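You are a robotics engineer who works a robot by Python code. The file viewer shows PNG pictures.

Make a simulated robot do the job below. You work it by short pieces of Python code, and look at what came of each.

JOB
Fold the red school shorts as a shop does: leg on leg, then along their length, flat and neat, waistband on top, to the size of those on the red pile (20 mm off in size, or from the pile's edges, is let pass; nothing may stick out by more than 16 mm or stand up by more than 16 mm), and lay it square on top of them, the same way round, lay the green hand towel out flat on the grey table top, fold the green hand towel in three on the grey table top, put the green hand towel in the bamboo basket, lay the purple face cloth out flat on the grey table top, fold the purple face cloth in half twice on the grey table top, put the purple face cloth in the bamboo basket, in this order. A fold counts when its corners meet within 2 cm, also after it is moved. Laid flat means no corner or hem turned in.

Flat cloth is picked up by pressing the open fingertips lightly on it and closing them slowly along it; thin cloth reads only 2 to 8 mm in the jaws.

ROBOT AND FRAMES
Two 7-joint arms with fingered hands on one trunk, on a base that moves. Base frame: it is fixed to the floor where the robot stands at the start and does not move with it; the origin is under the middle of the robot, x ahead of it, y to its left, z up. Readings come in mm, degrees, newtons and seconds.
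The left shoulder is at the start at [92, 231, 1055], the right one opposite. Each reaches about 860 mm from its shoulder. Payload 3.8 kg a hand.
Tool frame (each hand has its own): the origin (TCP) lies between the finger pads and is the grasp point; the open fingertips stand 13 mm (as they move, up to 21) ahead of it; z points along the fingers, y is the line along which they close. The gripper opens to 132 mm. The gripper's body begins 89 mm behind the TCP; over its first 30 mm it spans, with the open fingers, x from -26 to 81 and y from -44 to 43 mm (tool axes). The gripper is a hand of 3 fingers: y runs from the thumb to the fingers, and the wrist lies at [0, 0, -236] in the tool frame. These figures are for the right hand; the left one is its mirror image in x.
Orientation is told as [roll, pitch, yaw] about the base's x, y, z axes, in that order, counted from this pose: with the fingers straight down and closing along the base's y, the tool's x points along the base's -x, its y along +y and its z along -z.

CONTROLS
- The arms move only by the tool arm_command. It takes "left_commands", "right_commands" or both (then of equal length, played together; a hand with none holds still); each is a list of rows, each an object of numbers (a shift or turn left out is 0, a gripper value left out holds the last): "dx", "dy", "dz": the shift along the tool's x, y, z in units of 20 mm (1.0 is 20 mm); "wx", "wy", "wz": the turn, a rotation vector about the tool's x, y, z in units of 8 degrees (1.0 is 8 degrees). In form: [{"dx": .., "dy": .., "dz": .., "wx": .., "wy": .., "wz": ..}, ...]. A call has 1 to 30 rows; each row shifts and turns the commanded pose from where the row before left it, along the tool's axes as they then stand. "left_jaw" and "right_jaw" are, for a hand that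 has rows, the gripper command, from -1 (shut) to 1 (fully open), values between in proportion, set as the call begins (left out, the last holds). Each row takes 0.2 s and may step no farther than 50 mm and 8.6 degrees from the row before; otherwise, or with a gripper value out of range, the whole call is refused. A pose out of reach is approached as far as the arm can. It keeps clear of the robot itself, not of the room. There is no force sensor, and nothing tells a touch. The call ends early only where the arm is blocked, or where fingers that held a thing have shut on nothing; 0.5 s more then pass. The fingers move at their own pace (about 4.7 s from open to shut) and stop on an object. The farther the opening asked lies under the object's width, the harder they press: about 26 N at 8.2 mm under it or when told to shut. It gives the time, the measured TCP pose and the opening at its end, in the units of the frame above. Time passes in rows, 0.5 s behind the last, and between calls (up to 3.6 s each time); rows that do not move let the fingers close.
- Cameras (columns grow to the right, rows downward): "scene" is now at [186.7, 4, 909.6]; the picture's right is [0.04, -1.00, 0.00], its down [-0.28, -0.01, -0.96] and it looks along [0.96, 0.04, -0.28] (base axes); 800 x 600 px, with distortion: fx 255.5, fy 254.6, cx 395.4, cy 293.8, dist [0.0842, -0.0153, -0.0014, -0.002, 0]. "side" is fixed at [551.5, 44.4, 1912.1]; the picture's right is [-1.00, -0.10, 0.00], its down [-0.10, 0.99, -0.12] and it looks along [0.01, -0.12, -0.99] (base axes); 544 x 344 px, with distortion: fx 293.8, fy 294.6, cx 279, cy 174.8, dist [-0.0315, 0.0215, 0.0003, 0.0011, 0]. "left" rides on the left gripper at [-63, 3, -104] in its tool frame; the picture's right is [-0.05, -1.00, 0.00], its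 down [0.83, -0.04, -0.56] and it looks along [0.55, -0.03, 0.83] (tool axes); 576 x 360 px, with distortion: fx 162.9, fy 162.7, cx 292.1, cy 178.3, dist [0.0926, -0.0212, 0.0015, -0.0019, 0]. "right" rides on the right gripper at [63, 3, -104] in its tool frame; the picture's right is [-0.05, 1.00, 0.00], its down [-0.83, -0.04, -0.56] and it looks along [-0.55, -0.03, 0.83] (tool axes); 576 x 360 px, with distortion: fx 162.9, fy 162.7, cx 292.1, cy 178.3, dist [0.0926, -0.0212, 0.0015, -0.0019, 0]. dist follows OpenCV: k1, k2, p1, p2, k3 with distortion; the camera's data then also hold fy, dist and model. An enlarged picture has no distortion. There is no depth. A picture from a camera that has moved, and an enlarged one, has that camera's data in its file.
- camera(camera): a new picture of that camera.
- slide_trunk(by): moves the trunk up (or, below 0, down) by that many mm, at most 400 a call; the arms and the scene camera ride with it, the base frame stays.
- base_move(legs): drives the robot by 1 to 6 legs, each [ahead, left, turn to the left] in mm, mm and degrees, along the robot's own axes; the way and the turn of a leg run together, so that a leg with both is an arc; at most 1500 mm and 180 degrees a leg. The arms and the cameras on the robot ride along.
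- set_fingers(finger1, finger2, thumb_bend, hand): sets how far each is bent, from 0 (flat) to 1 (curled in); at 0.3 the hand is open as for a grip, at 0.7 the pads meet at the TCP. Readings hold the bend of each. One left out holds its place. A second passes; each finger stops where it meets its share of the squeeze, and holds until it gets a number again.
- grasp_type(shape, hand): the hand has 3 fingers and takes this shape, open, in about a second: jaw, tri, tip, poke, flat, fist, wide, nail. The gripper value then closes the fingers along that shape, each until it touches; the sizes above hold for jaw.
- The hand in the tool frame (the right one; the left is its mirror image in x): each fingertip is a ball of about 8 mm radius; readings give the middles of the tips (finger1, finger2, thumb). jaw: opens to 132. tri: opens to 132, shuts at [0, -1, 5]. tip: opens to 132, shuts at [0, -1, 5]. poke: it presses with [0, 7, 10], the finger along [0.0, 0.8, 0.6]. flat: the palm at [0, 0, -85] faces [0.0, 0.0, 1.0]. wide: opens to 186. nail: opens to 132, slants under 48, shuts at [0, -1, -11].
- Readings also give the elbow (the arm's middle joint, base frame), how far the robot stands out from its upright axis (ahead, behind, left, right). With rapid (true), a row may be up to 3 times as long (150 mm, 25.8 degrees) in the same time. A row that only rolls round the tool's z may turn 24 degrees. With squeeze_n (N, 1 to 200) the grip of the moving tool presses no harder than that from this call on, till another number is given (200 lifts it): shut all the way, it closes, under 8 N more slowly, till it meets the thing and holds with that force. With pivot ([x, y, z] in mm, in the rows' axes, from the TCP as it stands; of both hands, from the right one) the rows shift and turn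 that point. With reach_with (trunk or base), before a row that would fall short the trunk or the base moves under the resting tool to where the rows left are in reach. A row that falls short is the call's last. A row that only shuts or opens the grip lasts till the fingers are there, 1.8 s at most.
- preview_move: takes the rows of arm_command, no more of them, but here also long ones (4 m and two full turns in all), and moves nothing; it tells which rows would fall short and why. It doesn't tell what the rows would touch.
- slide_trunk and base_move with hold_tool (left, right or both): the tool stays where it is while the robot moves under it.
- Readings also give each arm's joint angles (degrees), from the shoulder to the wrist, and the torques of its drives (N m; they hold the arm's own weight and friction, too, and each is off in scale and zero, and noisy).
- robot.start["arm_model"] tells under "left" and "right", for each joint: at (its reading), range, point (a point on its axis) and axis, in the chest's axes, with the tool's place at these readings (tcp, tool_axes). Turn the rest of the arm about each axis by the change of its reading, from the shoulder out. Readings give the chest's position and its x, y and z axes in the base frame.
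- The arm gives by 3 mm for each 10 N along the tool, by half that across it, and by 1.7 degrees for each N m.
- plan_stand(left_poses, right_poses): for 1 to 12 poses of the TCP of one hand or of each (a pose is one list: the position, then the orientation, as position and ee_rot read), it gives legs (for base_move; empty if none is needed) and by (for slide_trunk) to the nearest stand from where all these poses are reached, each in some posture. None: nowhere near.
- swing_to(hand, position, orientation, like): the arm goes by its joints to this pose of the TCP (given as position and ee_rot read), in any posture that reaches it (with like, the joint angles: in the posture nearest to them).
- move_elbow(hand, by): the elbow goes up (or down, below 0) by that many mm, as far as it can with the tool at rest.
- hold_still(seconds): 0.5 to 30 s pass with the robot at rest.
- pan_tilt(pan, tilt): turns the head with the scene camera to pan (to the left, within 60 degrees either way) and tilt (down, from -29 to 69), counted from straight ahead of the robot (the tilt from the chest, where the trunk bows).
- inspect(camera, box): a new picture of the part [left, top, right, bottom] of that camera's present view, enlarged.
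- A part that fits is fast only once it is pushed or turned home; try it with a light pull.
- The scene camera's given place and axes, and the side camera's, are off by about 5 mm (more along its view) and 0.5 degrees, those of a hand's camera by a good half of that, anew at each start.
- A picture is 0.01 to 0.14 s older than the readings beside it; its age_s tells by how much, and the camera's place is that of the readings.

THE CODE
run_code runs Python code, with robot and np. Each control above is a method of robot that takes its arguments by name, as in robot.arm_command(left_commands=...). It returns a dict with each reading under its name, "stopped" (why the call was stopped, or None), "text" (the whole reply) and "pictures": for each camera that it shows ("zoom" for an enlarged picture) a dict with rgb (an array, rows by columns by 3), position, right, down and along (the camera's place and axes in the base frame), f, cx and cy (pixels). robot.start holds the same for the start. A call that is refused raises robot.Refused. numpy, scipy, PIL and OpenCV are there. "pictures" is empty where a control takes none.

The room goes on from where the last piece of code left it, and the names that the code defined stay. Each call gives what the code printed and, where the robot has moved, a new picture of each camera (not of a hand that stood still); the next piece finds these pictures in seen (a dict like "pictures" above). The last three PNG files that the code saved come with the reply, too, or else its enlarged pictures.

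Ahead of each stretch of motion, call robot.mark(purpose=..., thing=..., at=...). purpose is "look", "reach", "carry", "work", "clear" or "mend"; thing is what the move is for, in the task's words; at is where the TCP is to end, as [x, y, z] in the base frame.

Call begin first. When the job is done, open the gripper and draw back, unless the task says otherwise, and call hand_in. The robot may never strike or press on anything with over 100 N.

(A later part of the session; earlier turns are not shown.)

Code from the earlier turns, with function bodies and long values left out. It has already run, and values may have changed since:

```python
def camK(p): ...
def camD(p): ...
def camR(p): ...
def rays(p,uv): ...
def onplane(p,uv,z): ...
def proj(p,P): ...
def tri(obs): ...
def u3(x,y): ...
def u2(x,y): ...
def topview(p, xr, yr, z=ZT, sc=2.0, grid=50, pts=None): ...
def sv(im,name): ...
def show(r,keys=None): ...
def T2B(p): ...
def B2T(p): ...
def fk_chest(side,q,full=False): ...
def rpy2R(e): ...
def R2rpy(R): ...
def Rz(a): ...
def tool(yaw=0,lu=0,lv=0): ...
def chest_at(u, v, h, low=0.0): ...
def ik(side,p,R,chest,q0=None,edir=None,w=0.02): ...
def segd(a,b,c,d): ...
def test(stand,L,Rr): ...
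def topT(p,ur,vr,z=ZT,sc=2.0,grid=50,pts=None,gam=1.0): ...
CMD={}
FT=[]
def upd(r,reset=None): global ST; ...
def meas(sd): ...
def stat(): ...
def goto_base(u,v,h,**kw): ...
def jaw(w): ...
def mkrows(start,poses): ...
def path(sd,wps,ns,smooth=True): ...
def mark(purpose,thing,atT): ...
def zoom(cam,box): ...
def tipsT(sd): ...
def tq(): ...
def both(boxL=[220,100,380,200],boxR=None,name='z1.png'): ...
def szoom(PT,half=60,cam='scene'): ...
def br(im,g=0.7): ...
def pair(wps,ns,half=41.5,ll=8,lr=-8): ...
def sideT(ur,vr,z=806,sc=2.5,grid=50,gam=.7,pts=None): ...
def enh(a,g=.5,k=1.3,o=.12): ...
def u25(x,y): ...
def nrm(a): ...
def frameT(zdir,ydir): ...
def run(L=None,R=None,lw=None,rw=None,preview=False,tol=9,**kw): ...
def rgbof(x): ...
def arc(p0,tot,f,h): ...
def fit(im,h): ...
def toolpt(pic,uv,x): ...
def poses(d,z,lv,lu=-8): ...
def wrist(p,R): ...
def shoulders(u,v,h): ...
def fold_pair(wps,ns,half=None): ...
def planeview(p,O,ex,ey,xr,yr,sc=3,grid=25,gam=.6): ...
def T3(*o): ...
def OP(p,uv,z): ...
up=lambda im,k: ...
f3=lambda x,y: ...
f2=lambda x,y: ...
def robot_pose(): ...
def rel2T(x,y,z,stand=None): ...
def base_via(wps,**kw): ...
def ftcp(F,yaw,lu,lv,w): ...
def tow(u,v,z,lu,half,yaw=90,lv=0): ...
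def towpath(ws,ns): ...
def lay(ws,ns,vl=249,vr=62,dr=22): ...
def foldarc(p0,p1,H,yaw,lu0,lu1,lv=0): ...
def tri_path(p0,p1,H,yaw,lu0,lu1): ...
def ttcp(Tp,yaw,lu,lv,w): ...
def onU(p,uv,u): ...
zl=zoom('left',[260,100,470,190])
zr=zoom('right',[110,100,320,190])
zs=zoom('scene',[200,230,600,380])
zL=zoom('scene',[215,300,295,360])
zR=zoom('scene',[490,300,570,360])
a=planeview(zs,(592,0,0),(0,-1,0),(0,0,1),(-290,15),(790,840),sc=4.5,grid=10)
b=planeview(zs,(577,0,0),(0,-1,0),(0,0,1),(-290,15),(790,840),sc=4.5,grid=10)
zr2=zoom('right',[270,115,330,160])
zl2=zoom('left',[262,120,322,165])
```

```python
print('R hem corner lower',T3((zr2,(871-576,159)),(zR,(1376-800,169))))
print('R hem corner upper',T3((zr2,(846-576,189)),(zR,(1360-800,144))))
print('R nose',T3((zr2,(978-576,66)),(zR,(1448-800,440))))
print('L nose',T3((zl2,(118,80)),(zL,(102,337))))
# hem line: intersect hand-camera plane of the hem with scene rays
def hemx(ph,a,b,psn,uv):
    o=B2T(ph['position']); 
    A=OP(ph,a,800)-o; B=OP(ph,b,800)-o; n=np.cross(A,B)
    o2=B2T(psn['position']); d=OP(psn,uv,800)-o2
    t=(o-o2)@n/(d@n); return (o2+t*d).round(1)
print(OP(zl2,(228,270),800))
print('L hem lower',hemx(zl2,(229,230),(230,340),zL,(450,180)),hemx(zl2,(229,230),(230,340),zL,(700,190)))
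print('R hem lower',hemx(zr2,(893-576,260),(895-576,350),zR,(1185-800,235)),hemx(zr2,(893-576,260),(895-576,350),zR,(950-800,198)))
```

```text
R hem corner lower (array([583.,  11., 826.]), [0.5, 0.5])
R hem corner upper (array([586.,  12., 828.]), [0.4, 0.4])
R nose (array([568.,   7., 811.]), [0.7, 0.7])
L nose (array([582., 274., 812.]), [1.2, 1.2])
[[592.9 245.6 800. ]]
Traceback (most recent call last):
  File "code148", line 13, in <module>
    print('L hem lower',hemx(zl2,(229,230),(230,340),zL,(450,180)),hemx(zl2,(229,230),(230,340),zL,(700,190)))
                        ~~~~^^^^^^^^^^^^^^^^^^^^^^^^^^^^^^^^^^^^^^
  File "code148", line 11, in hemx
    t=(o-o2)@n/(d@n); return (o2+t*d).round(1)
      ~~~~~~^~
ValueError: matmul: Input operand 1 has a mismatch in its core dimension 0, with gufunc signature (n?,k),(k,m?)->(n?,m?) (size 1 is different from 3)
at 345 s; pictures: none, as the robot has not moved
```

```python
def hemx(ph,a,b,psn,uv):
    o=B2T(ph['position']); 
    A=OP(ph,a,800)[0]-o; B=OP(ph,b,800)[0]-o; n=np.cross(A,B)
    o2=B2T(psn['position']); d=OP(psn,uv,800)[0]-o2
    t=(o-o2)@n/(d@n); return (o2+t*d).round(1)
print('L hem lower',hemx(zl2,(229,230),(230,340),zL,(450,180)),hemx(zl2,(229,230),(230,340),zL,(700,190)))
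print('R hem lower',hemx(zr2,(893-576,260),(895-576,350),zR,(1185-800,235)),hemx(zr2,(893-576,260),(895-576,350),zR,(950-800,198)))
# finger tips as seen: nail ends
print('L finger',tipsT('left')[1], 'nail in scene on u=577:',onU(zL,(217,180),577))
print('R finger',tipsT('right')[1], 'nail in scene on u=565:',onU(zR,(1237-800,190),565))
```

```text
L hem lower [596.3 251.2 816. ] [596.2 229.6 814.9]
R hem lower [580.6  26.8 822.2] [581.7  46.4 825.2]
L finger [576.2 245.1 849.6] nail in scene on u=577: [[577.  256.7 831.9]]
R finger [564.9  39.  853.7] nail in scene on u=565: [[565.   34.7 839.8]]
at 345 s; pictures: none, as the robot has not moved
```

```python
TL=np.array([639,255,824.5]); TR=np.array([623,29,822.3])
pL,RL=ttcp(TL,88,7,0,45.4); pR,RR_=ttcp(TR,88,14,0,46.4)
print(pL,pR)
mark('mend','green hand towel',pR)
r=run(path('left',[(pL,RL)],[4]),path('right',[(pR,RR_)],[4]))
stat()
for sd in('left','right'): print(sd,tipsT(sd).round(1))
zL=zoom('scene',[215,270,335,360]); zR=zoom('scene',[455,270,575,360])
sv(np.hstack([enh(zL['rgb']),enh(zR['rgb'])]),'a.png')
zl2=zoom('left',[230,120,370,210]); zr2=zoom('right',[225,120,365,210])
sv(np.hstack([enh(zl2['rgb'],.45),enh(zr2['rgb'],.45)]),'b.png')
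```

```text
[608.  256.1 832.3] [592.7  30.1 834. ]
left T [608.6 256.4 830.2] rpyT [ 6.9  0.3 88.2] w 45.2 err [ 0.6  0.3 -2.1] elbow [ 574.  549. 1085.] q [ 92.  58. -71. 121. -91.  88.  81.]
right T [593.6  30.8 833.1] rpyT [14.2  0.2 88.1] w 46.7 err [ 0.8  0.7 -0.9] elbow [ 576. -260. 1049.] q [ 87.  52. -63. 116.  93. -95. -96.]
robot T [227.  138.9] -0.4 chest z 1111.5 t 346.3 stopped None
left [[576.9 269.5 828.9]
 [576.7 245.3 828.3]
 [638.9 255.1 822.6]]
right [[561.2  19.7 836.5]
 [562.5  43.3 836.2]
 [623.6  30.  821.8]]
at 346 s; pictures: scene, right, left, side, a.png, b.png
```

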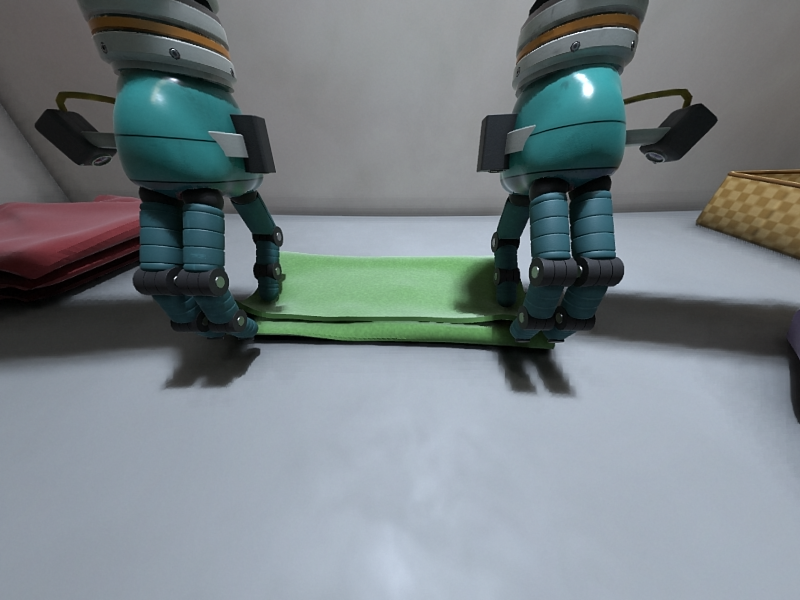

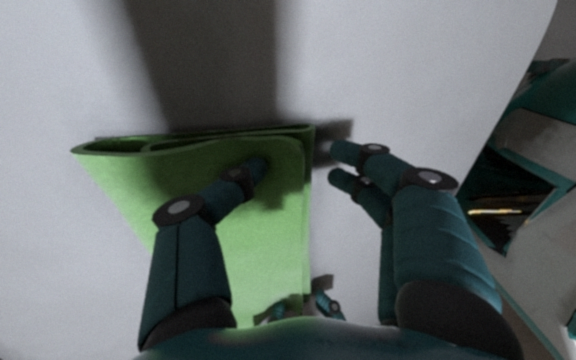

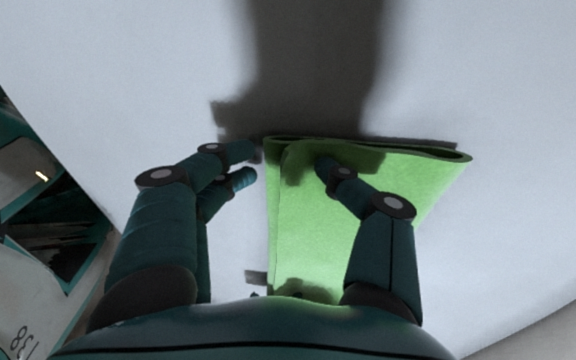

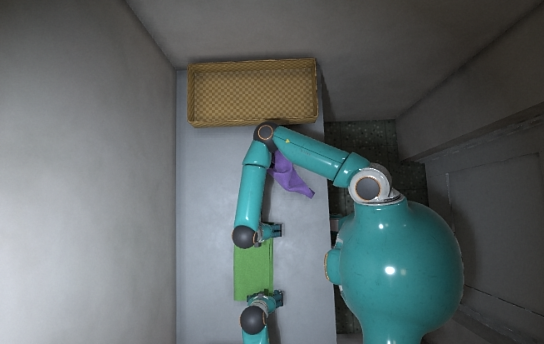

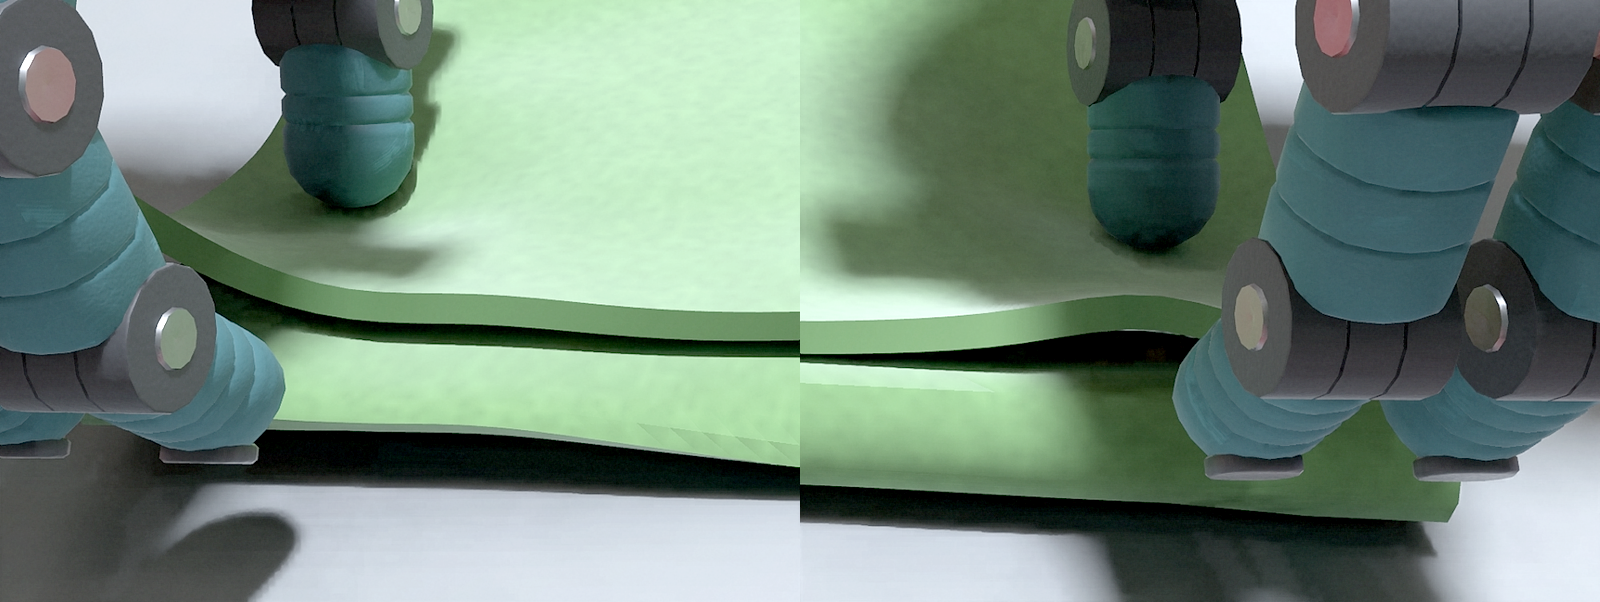

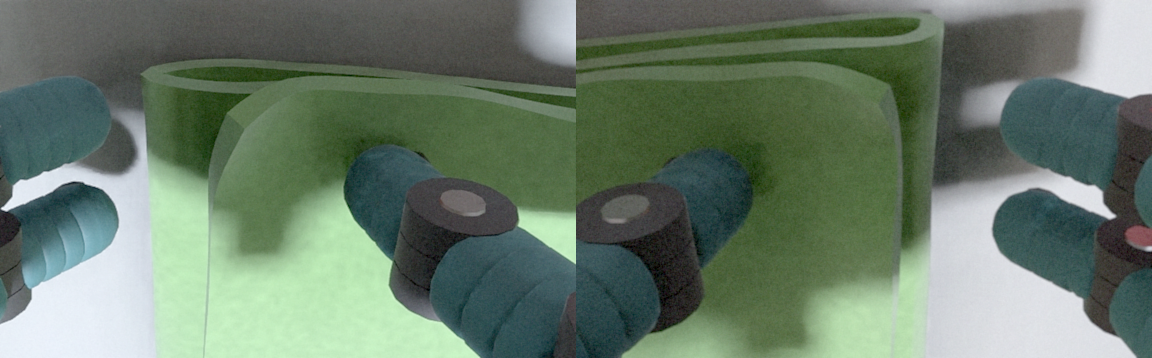

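```python
TL=np.array([639,255,825.2])
L=path('left',[ttcp(TL,88,10,0,36),ttcp(TL,88,11.5,0,22)],[2,4],smooth=False)
R=path('right',[ttcp(TR,88,14,0,37),ttcp(TR,88,15,0,22)],[2,4],smooth=False)
r=run(L,R,lw=22,rw=22)
stat()
for sd in('left','right'): print(sd,tipsT(sd).round(1))
zL=zoom('scene',[215,270,335,360]); zR=zoom('scene',[455,270,575,360])
sv(np.hstack([enh(zL['rgb']),enh(zR['rgb'])]),'a.png')
zl2=zoom('left',[230,120,370,210]); zr2=zoom('right',[225,120,365,210])
sv(np.hstack([enh(zl2['rgb'],.45),enh(zr2['rgb'],.45)]),'b.png')
```

```text
left T [620.4 256.2 830.6] rpyT [11.5  0.4 88.2] w 14.8 err [ 0.2  0.5 -2.5] elbow [ 578.  541. 1082.] q [ 92.  57. -70. 115. -86.  89.  76.]
right T [604.9  30.7 830.8] rpyT [15.2  0.2 88.1] w 12.5 err [ 0.1  1.  -0.5] elbow [ 577. -256. 1048.] q [ 87.  51. -63. 113.  94. -96. -99.]
robot T [227.  138.9] -0.4 chest z 1111.4 t 348.0 stopped None
left [[607.  267.9 829.3]
 [606.2 244.1 829.7]
 [630.8 255.7 826.2]]
right [[593.1  19.  830.2]
 [592.9  43.  830.1]
 [615.   30.  824.5]]
at 348 s; pictures: scene, right, left, side, a.png, b.png
```

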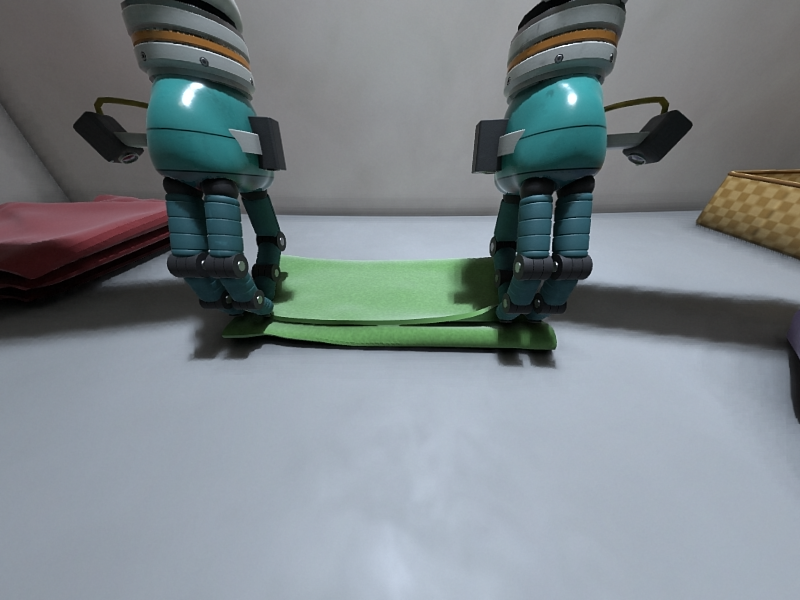

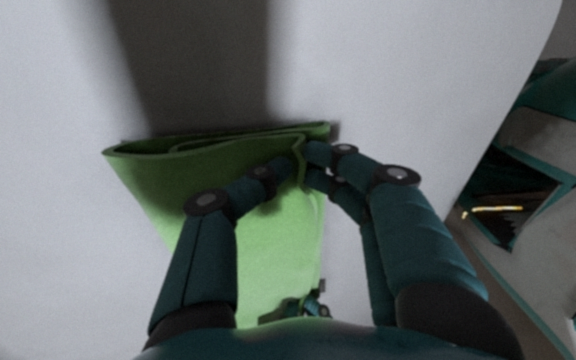

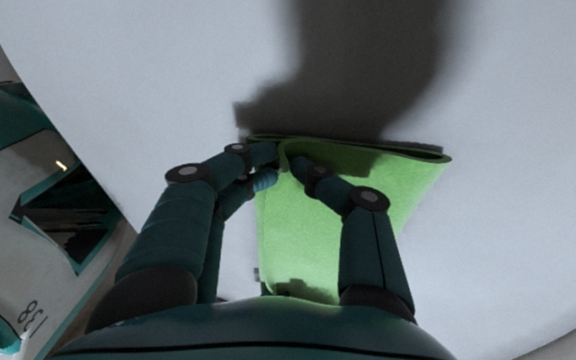

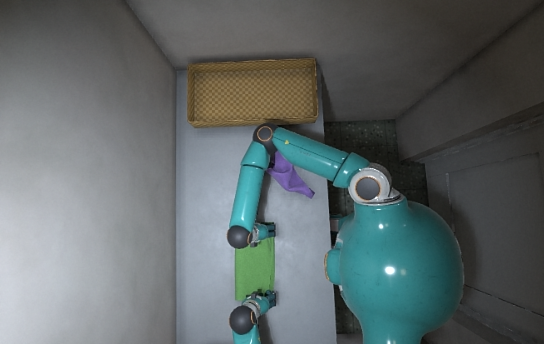

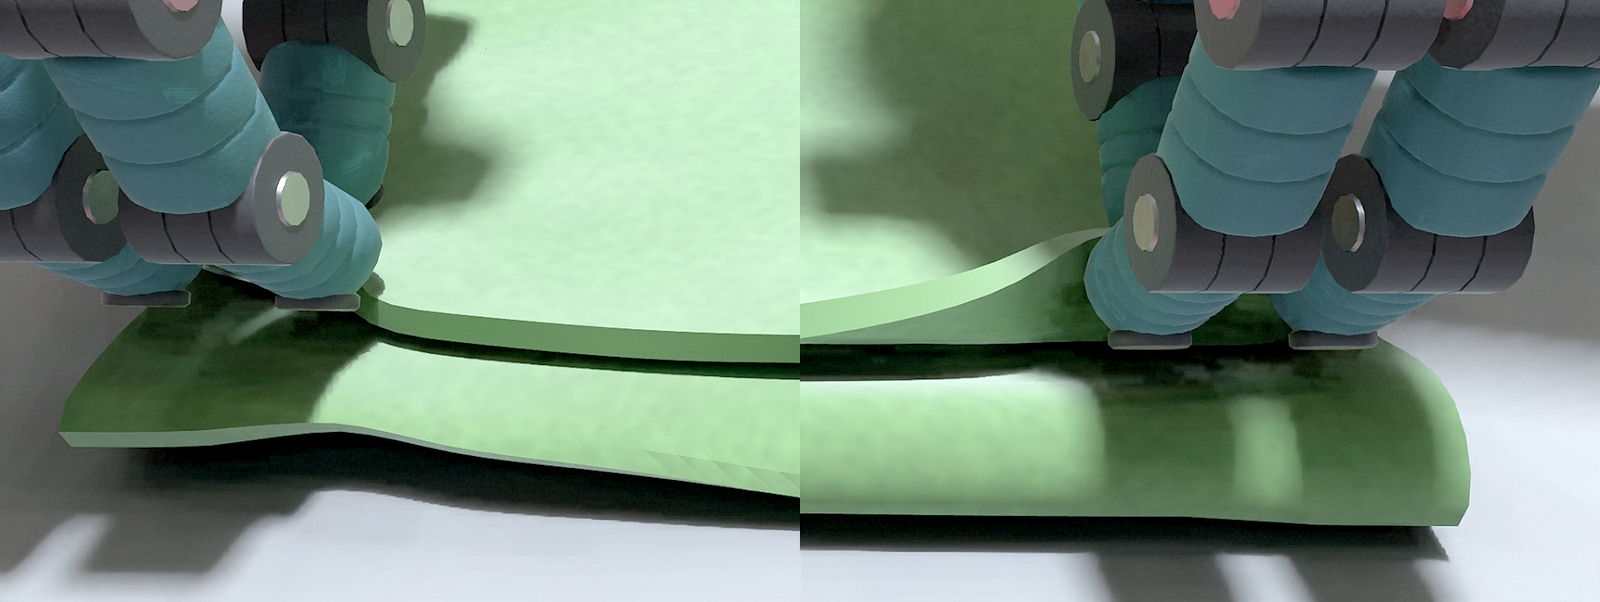

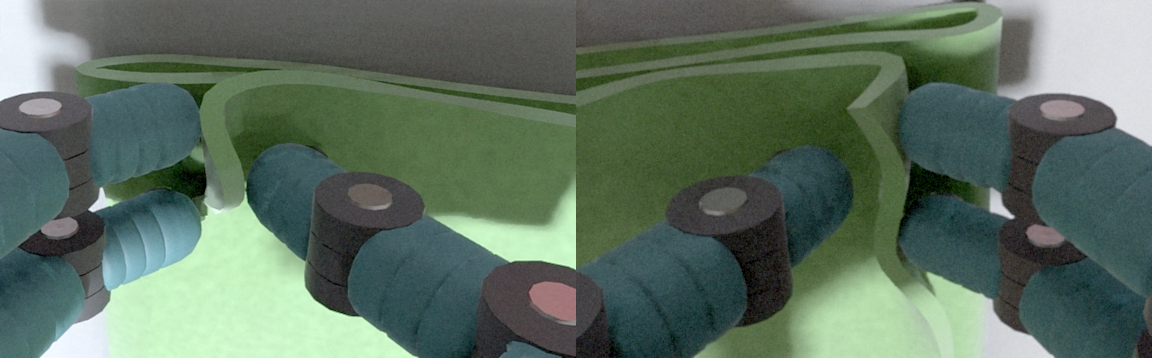

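```python
pl,Rl=CMD['left'];pr,Rr=CMD['right']
L=path('left',[(B2T(pl)+[0,0,-0.5],None)],[4]);R=path('right',[(B2T(pr)+[1,0,0],None)],[4])
r=run(L,R,lw=1,rw=1,squeeze_n=14)
stat()
zl2=zoom('left',[240,110,470,210]); zr2=zoom('right',[100,110,340,210])
sv(np.vstack([enh(zl2['rgb'],.45),enh(zr2['rgb'],.45)]),'b.png')
```

```text
left T [620.5 256.  830.5] rpyT [11.4  0.4 88.2] w 5.8 err [ 0.3  0.3 -2.1] elbow [ 578.  541. 1082.] q [ 92.  57. -70. 115. -86.  89.  76.]
right T [605.9  30.8 830.8] rpyT [15.2  0.2 88.1] w 6.6 err [ 0.2  1.1 -0.5] elbow [ 578. -255. 1048.] q [ 87.  51. -63. 113.  94. -96. -99.]
robot T [227.  138.9] -0.4 chest z 1111.4 t 349.5 stopped None
at 350 s; pictures: scene, right, left, side, b.png
```

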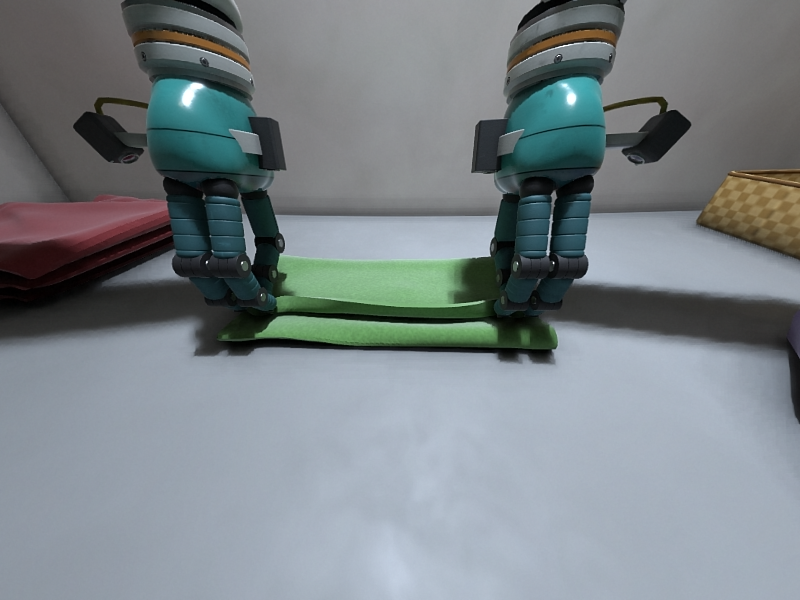

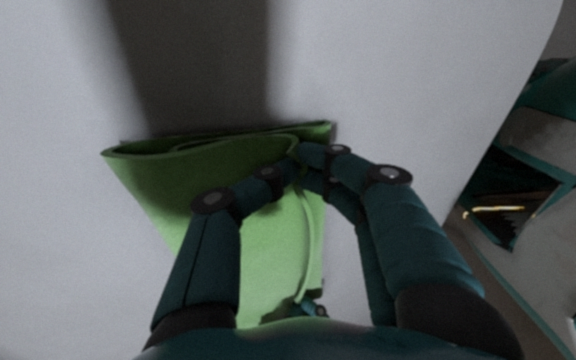

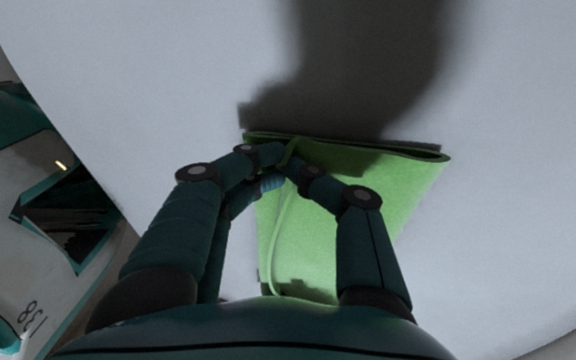

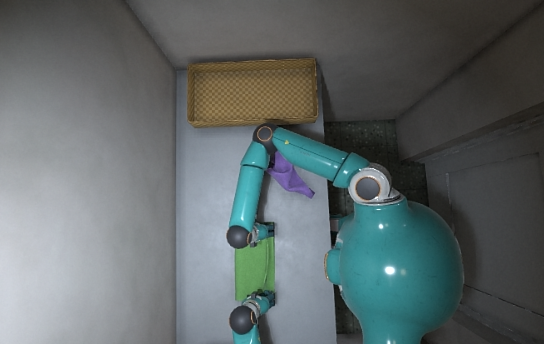

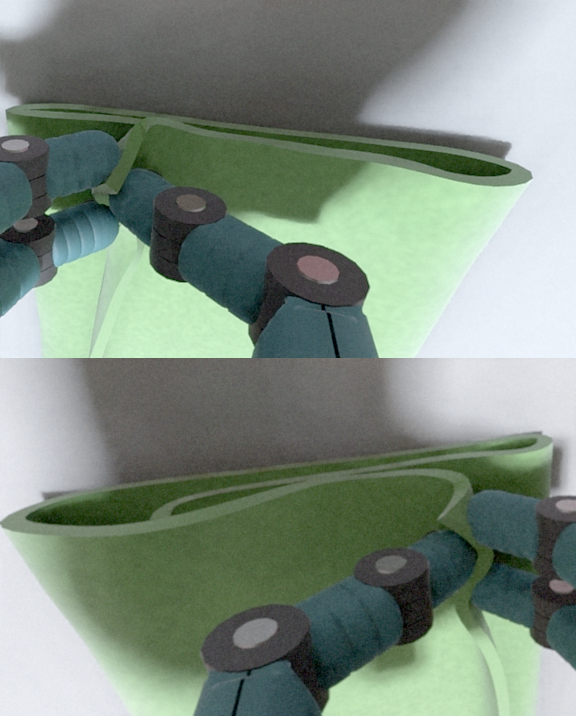

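```python
def arcw(c,r,angs,v,lus):
    return [((c[0]-r*np.cos(np.radians(a)),v,c[1]+r*np.sin(np.radians(a))+5),tool(88,l,0)) for a,l in zip(angs,lus)]
mark('mend','green hand towel',(665,29,910))
L=path('left',arcw((726,810),106,(30,50,66),256,(11,10,8)),[2,2,2])
R=path('right',arcw((712,808.5),107,(30,50,66),29,(14,11,8)),[2,2,2])
r=run(L,R)
stat()
zl2=zoom('left',[220,100,420,220]); zr2=zoom('right',[160,100,360,220])
sv(np.vstack([enh(zl2['rgb'],.45),enh(zr2['rgb'],.45)]),'b.png')
zs=zoom('scene',[200,130,600,380]); sv(br(zs['rgb']),'a.png')
```

```text
left T [683.2 257.2 909.2] rpyT [ 8.1  0.5 88.2] w 5.5 err [ 0.4  1.2 -2.6] elbow [ 588.  528. 1122.] q [101.  57. -66. 104. -81.  96.  69.]
right T [670.   29.4 910.3] rpyT [ 8.2 -0.1 88.1] w 6.5 err [ 1.5  0.4 -0.9] elbow [ 591. -245. 1095.] q [  96.   52.  -58.  106.   96. -102. -103.]
robot T [227.  138.9] -0.4 chest z 1111.4 t 351.2 stopped None
at 352 s; pictures: scene, right, left, side, b.png, a.png
```

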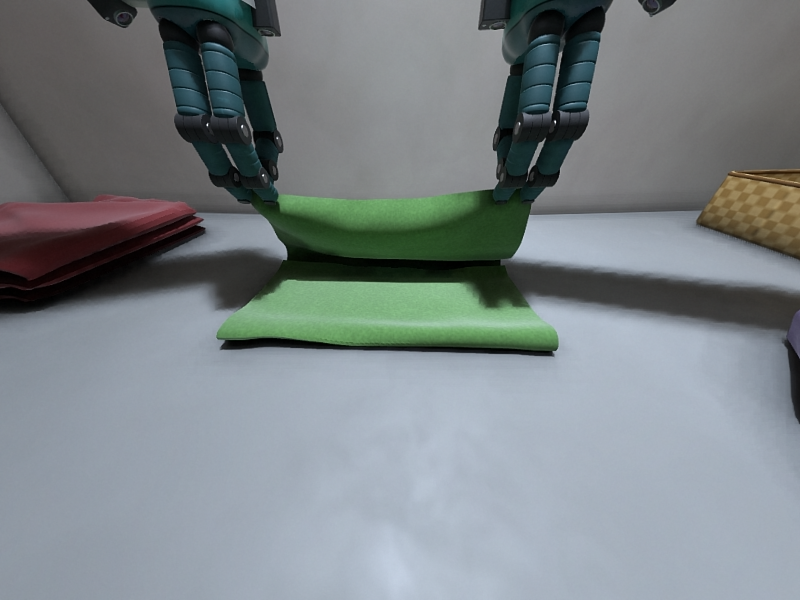

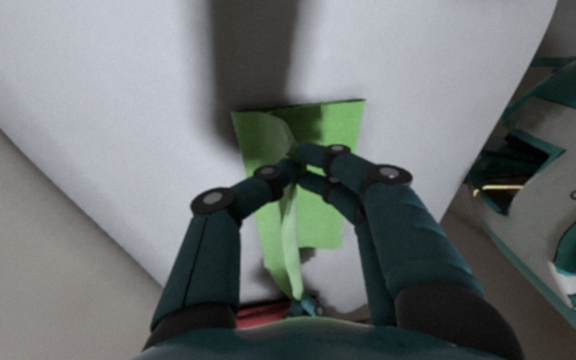

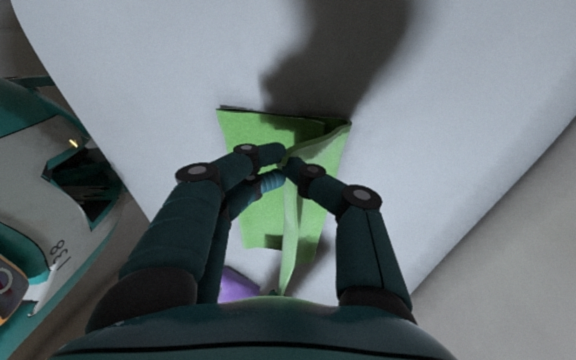

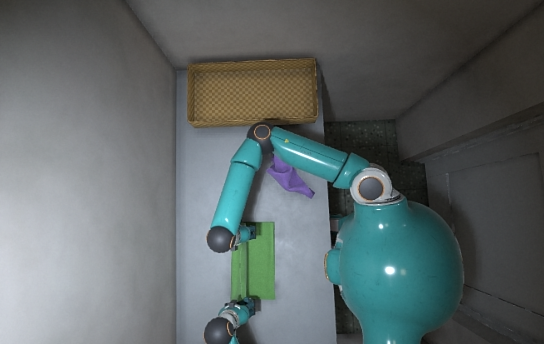

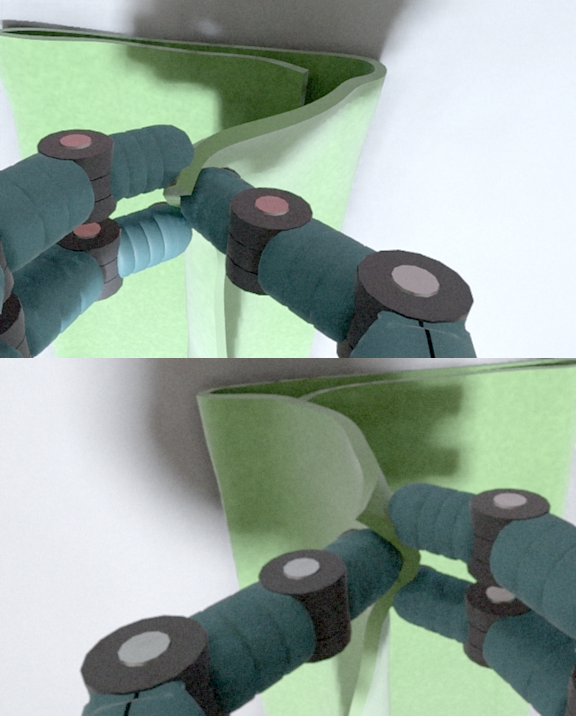

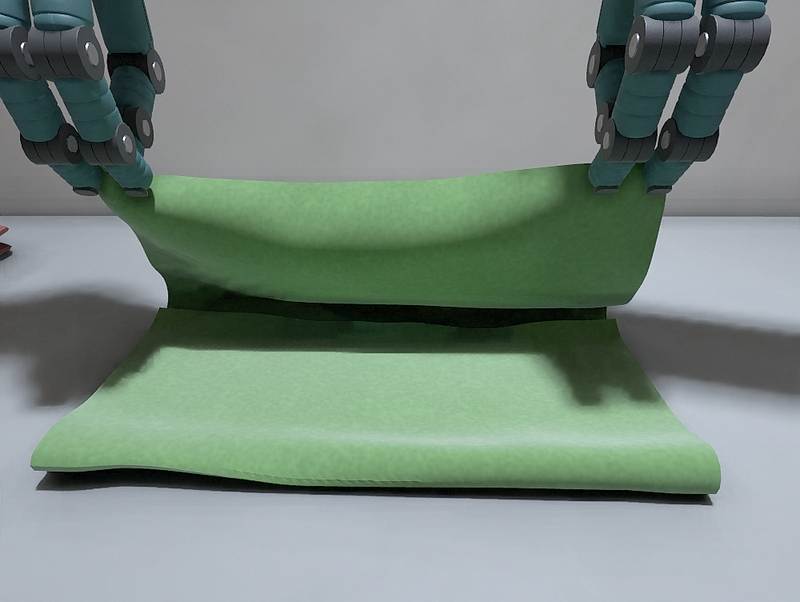

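```python
zl3=zoom('left',[290,100,360,145]); zr3=zoom('right',[225,90,295,135])
sv(np.hstack([enh(zl3['rgb'],.45),enh(zr3['rgb'],.45)]),'b.png')
zs2=zoom('scene',[265,240,525,290]); sv(enh(zs2['rgb'],.45),'a.png'); print(zs2['rgb'].shape)
print('L inner',T3((zl2,(306,70)),(zs,(160,308))))
print('L nose',T3((zl2,(1,33)),(zs,(31,462))))
sv(sideT((540,780),(-40,320),z=808,sc=3,grid=20),'c.png')
```

```text
(602, 800, 3)
L inner (array([707., 270., 817.]), [1.4, 1.4])
L nose (array([580., 277., 812.]), [2.4, 2.4])
at 352 s; pictures: b.png, a.png, c.png
```

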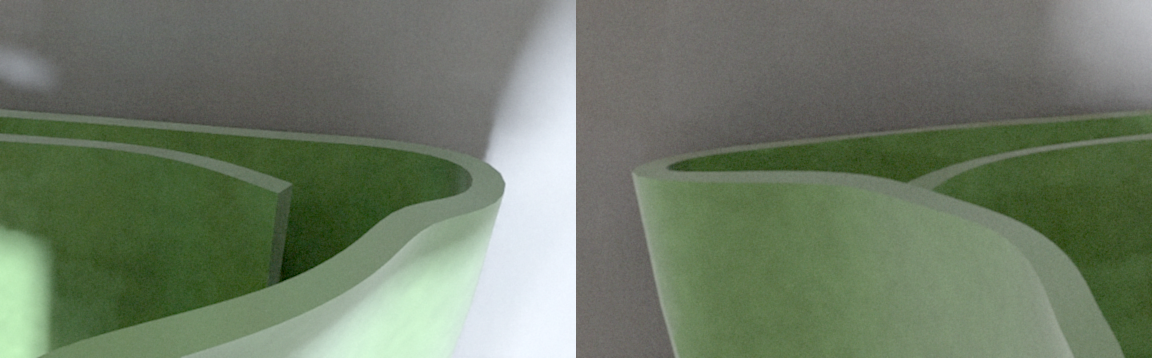

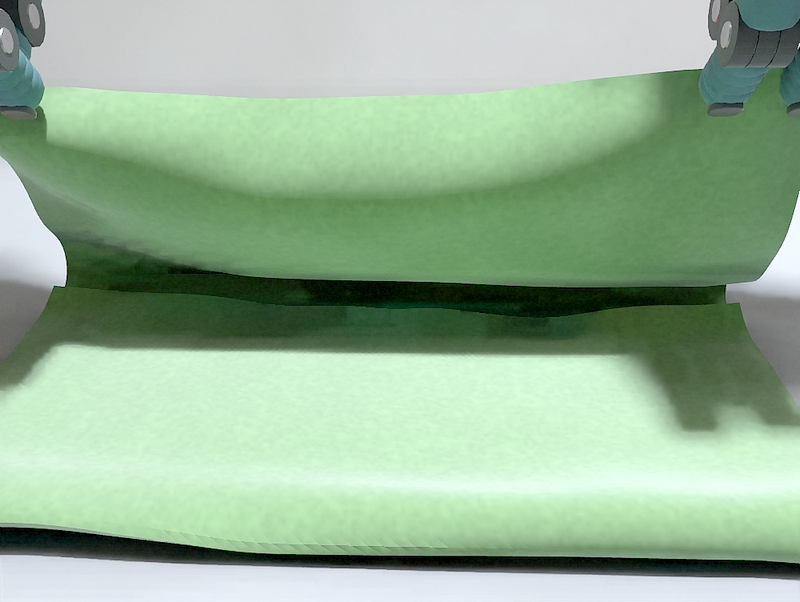

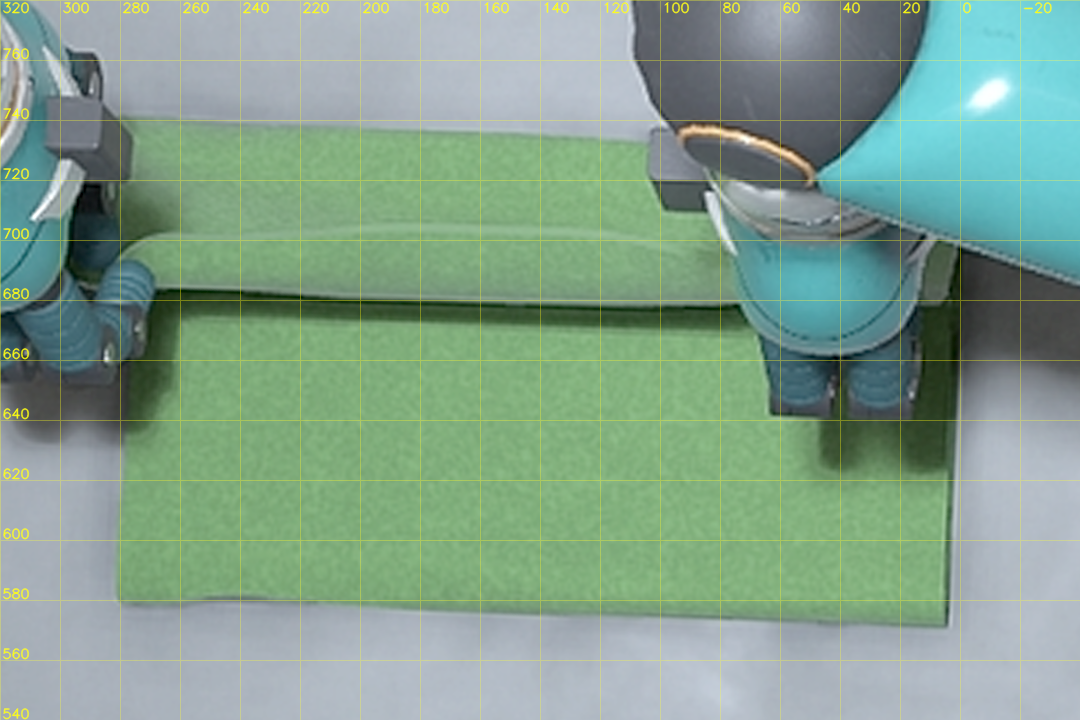

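```python
print('R inner',OP(zs,(616,320),815),OP(zs,(616,320),820),'R nose',OP(zs,(720,480),811))
mark('work','green hand towel',(600,29,834))
L=path('left',arcw((726,812),128,(57,),256,(6,)),[3])
R=path('right',arcw((712,809),129,(57,),28,(6,)),[3])
r=run(L,R)
stat()
zl2=zoom('left',[210,85,390,197]); zr2=zoom('right',[190,85,370,197])
sv(np.hstack([enh(zl2['rgb'],.45),enh(zr2['rgb'],.45)]),'b.png')
zs=zoom('scene',[200,130,600,380]); sv(br(zs['rgb']),'a.png')
sv(sideT((540,780),(-40,320),z=812,sc=3,grid=20),'c.png')
```

```text
R inner [[693.8   2.6 815. ]] [[684.4   7.2 820. ]] R nose [[568.8   5.6 811. ]]
left T [656.1 257.3 921.9] rpyT [ 6.1  0.5 88.2] w 5.4 err [-0.2  1.3 -2.4] elbow [ 582.  540. 1134.] q [102.  60. -66. 112. -80.  95.  75.]
right T [642.8  28.2 921. ] rpyT [ 6.4 -0.1 88. ] w 6.5 err [ 1.   0.2 -1.2] elbow [ 586. -255. 1104.] q [  97.   55.  -58.  113.   98. -101.  -98.]
robot T [227.  138.9] -0.4 chest z 1110.1 t 352.9 stopped None
at 353 s; pictures: scene, right, left, side, b.png, a.png, c.png
```

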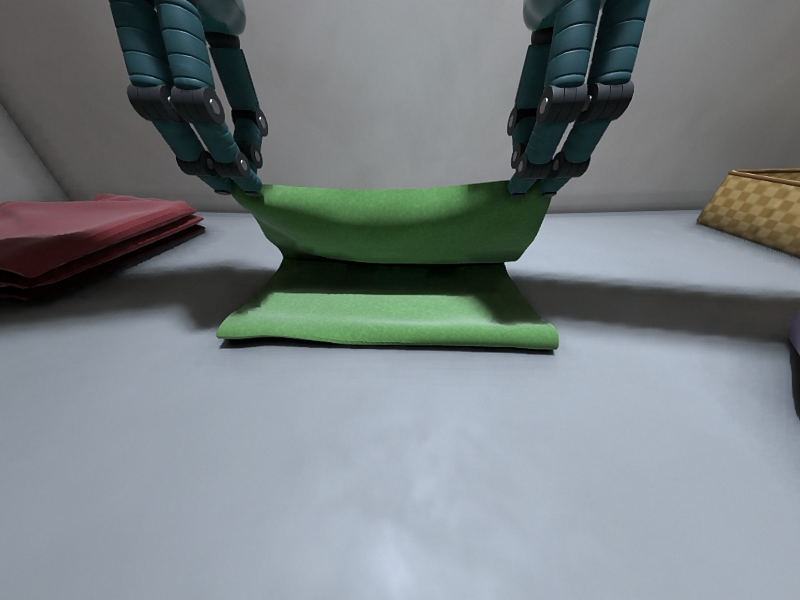

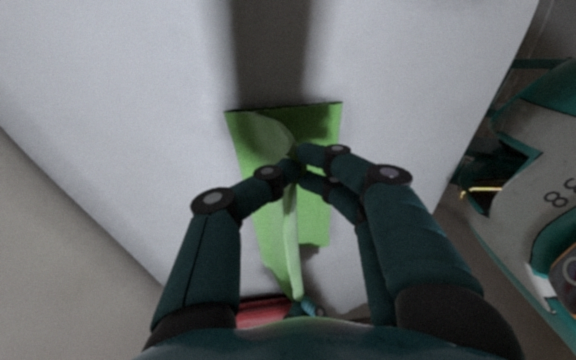

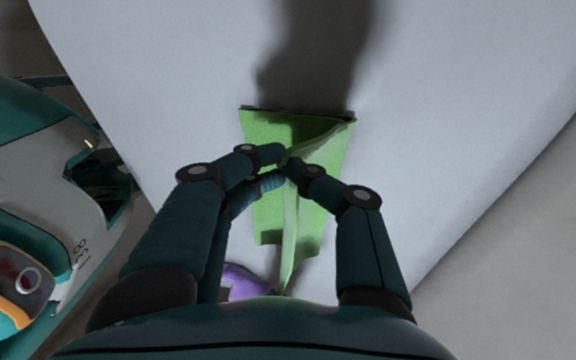

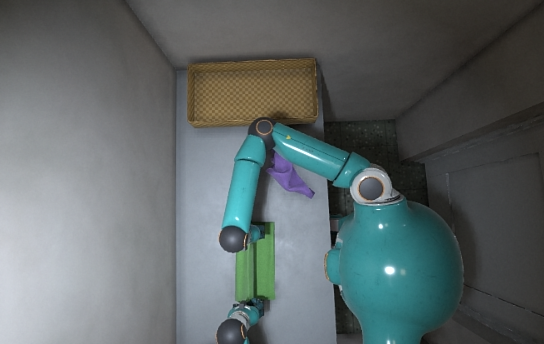

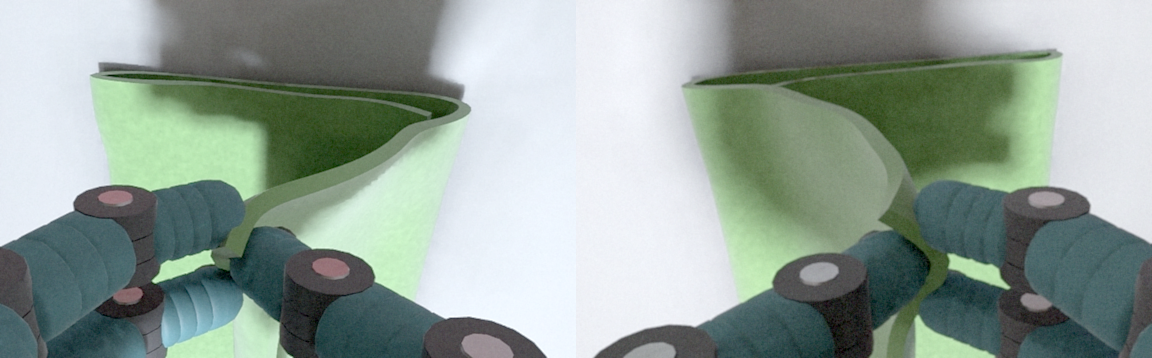

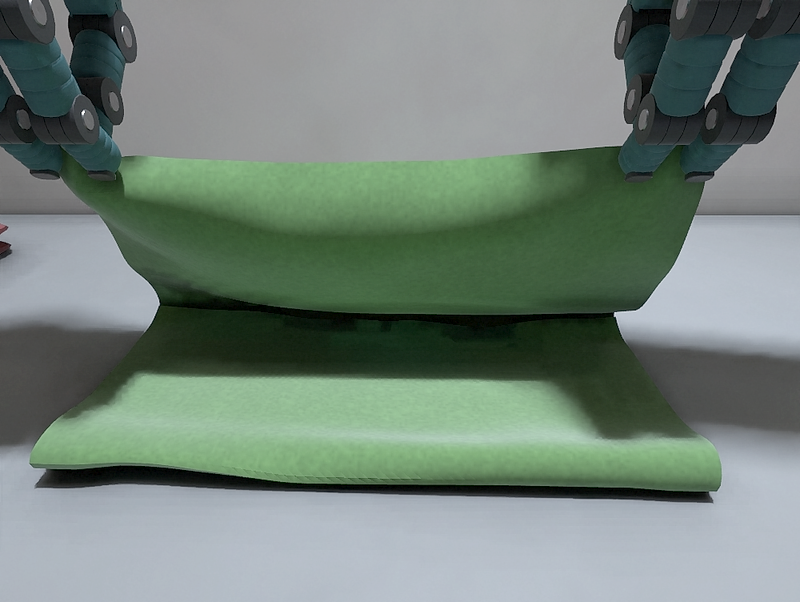

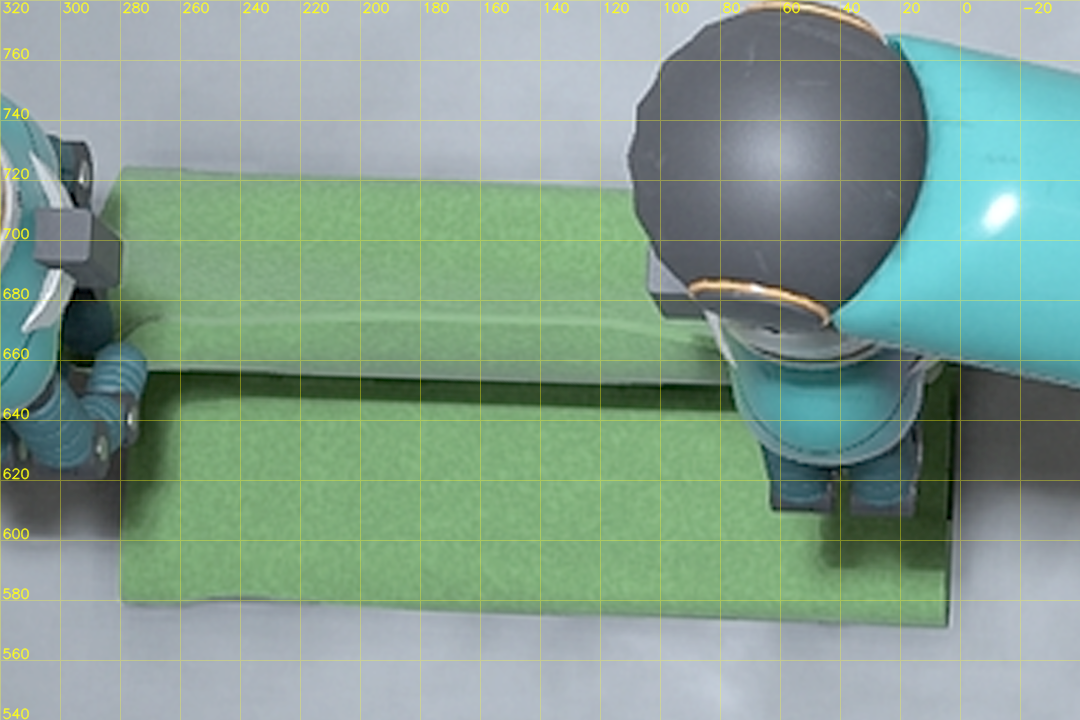

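```python
L=path('left',arcw((726,812),132,(51,),256,(5,))+arcw((726,812),128,(38,),256,(4,)),[2,2])
R=path('right',arcw((712,809),133,(51,),28,(5,))+arcw((712,809),129,(38,),28,(4,)),[2,2])
r=run(L,R)
stat()
zl2=zoom('left',[230,85,410,197]); zr2=zoom('right',[170,85,350,197])
sv(np.hstack([enh(zl2['rgb'],.45),enh(zr2['rgb'],.45)]),'b.png')
zs=zoom('scene',[200,130,600,380]); sv(br(zs['rgb']),'a.png')
sv(sideT((540,780),(-40,320),z=812,sc=3,grid=20),'c.png')
```

```text
left T [625.3 257.  893.1] rpyT [ 4.1  0.4 88.1] w 5.4 err [ 0.2  1.  -2.7] elbow [ 576.  549. 1121.] q [ 99.  61. -67. 121. -84.  92.  81.]
right T [610.7  28.7 892.6] rpyT [ 4.2 -0.2 88. ] w 6.4 err [ 0.4  0.7 -0.8] elbow [ 580. -265. 1088.] q [ 94.  56. -59. 122.  93. -98. -91.]
robot T [227.  138.9] -0.4 chest z 1110.1 t 354.4 stopped None
at 355 s; pictures: scene, right, left, side, b.png, a.png, c.png
```

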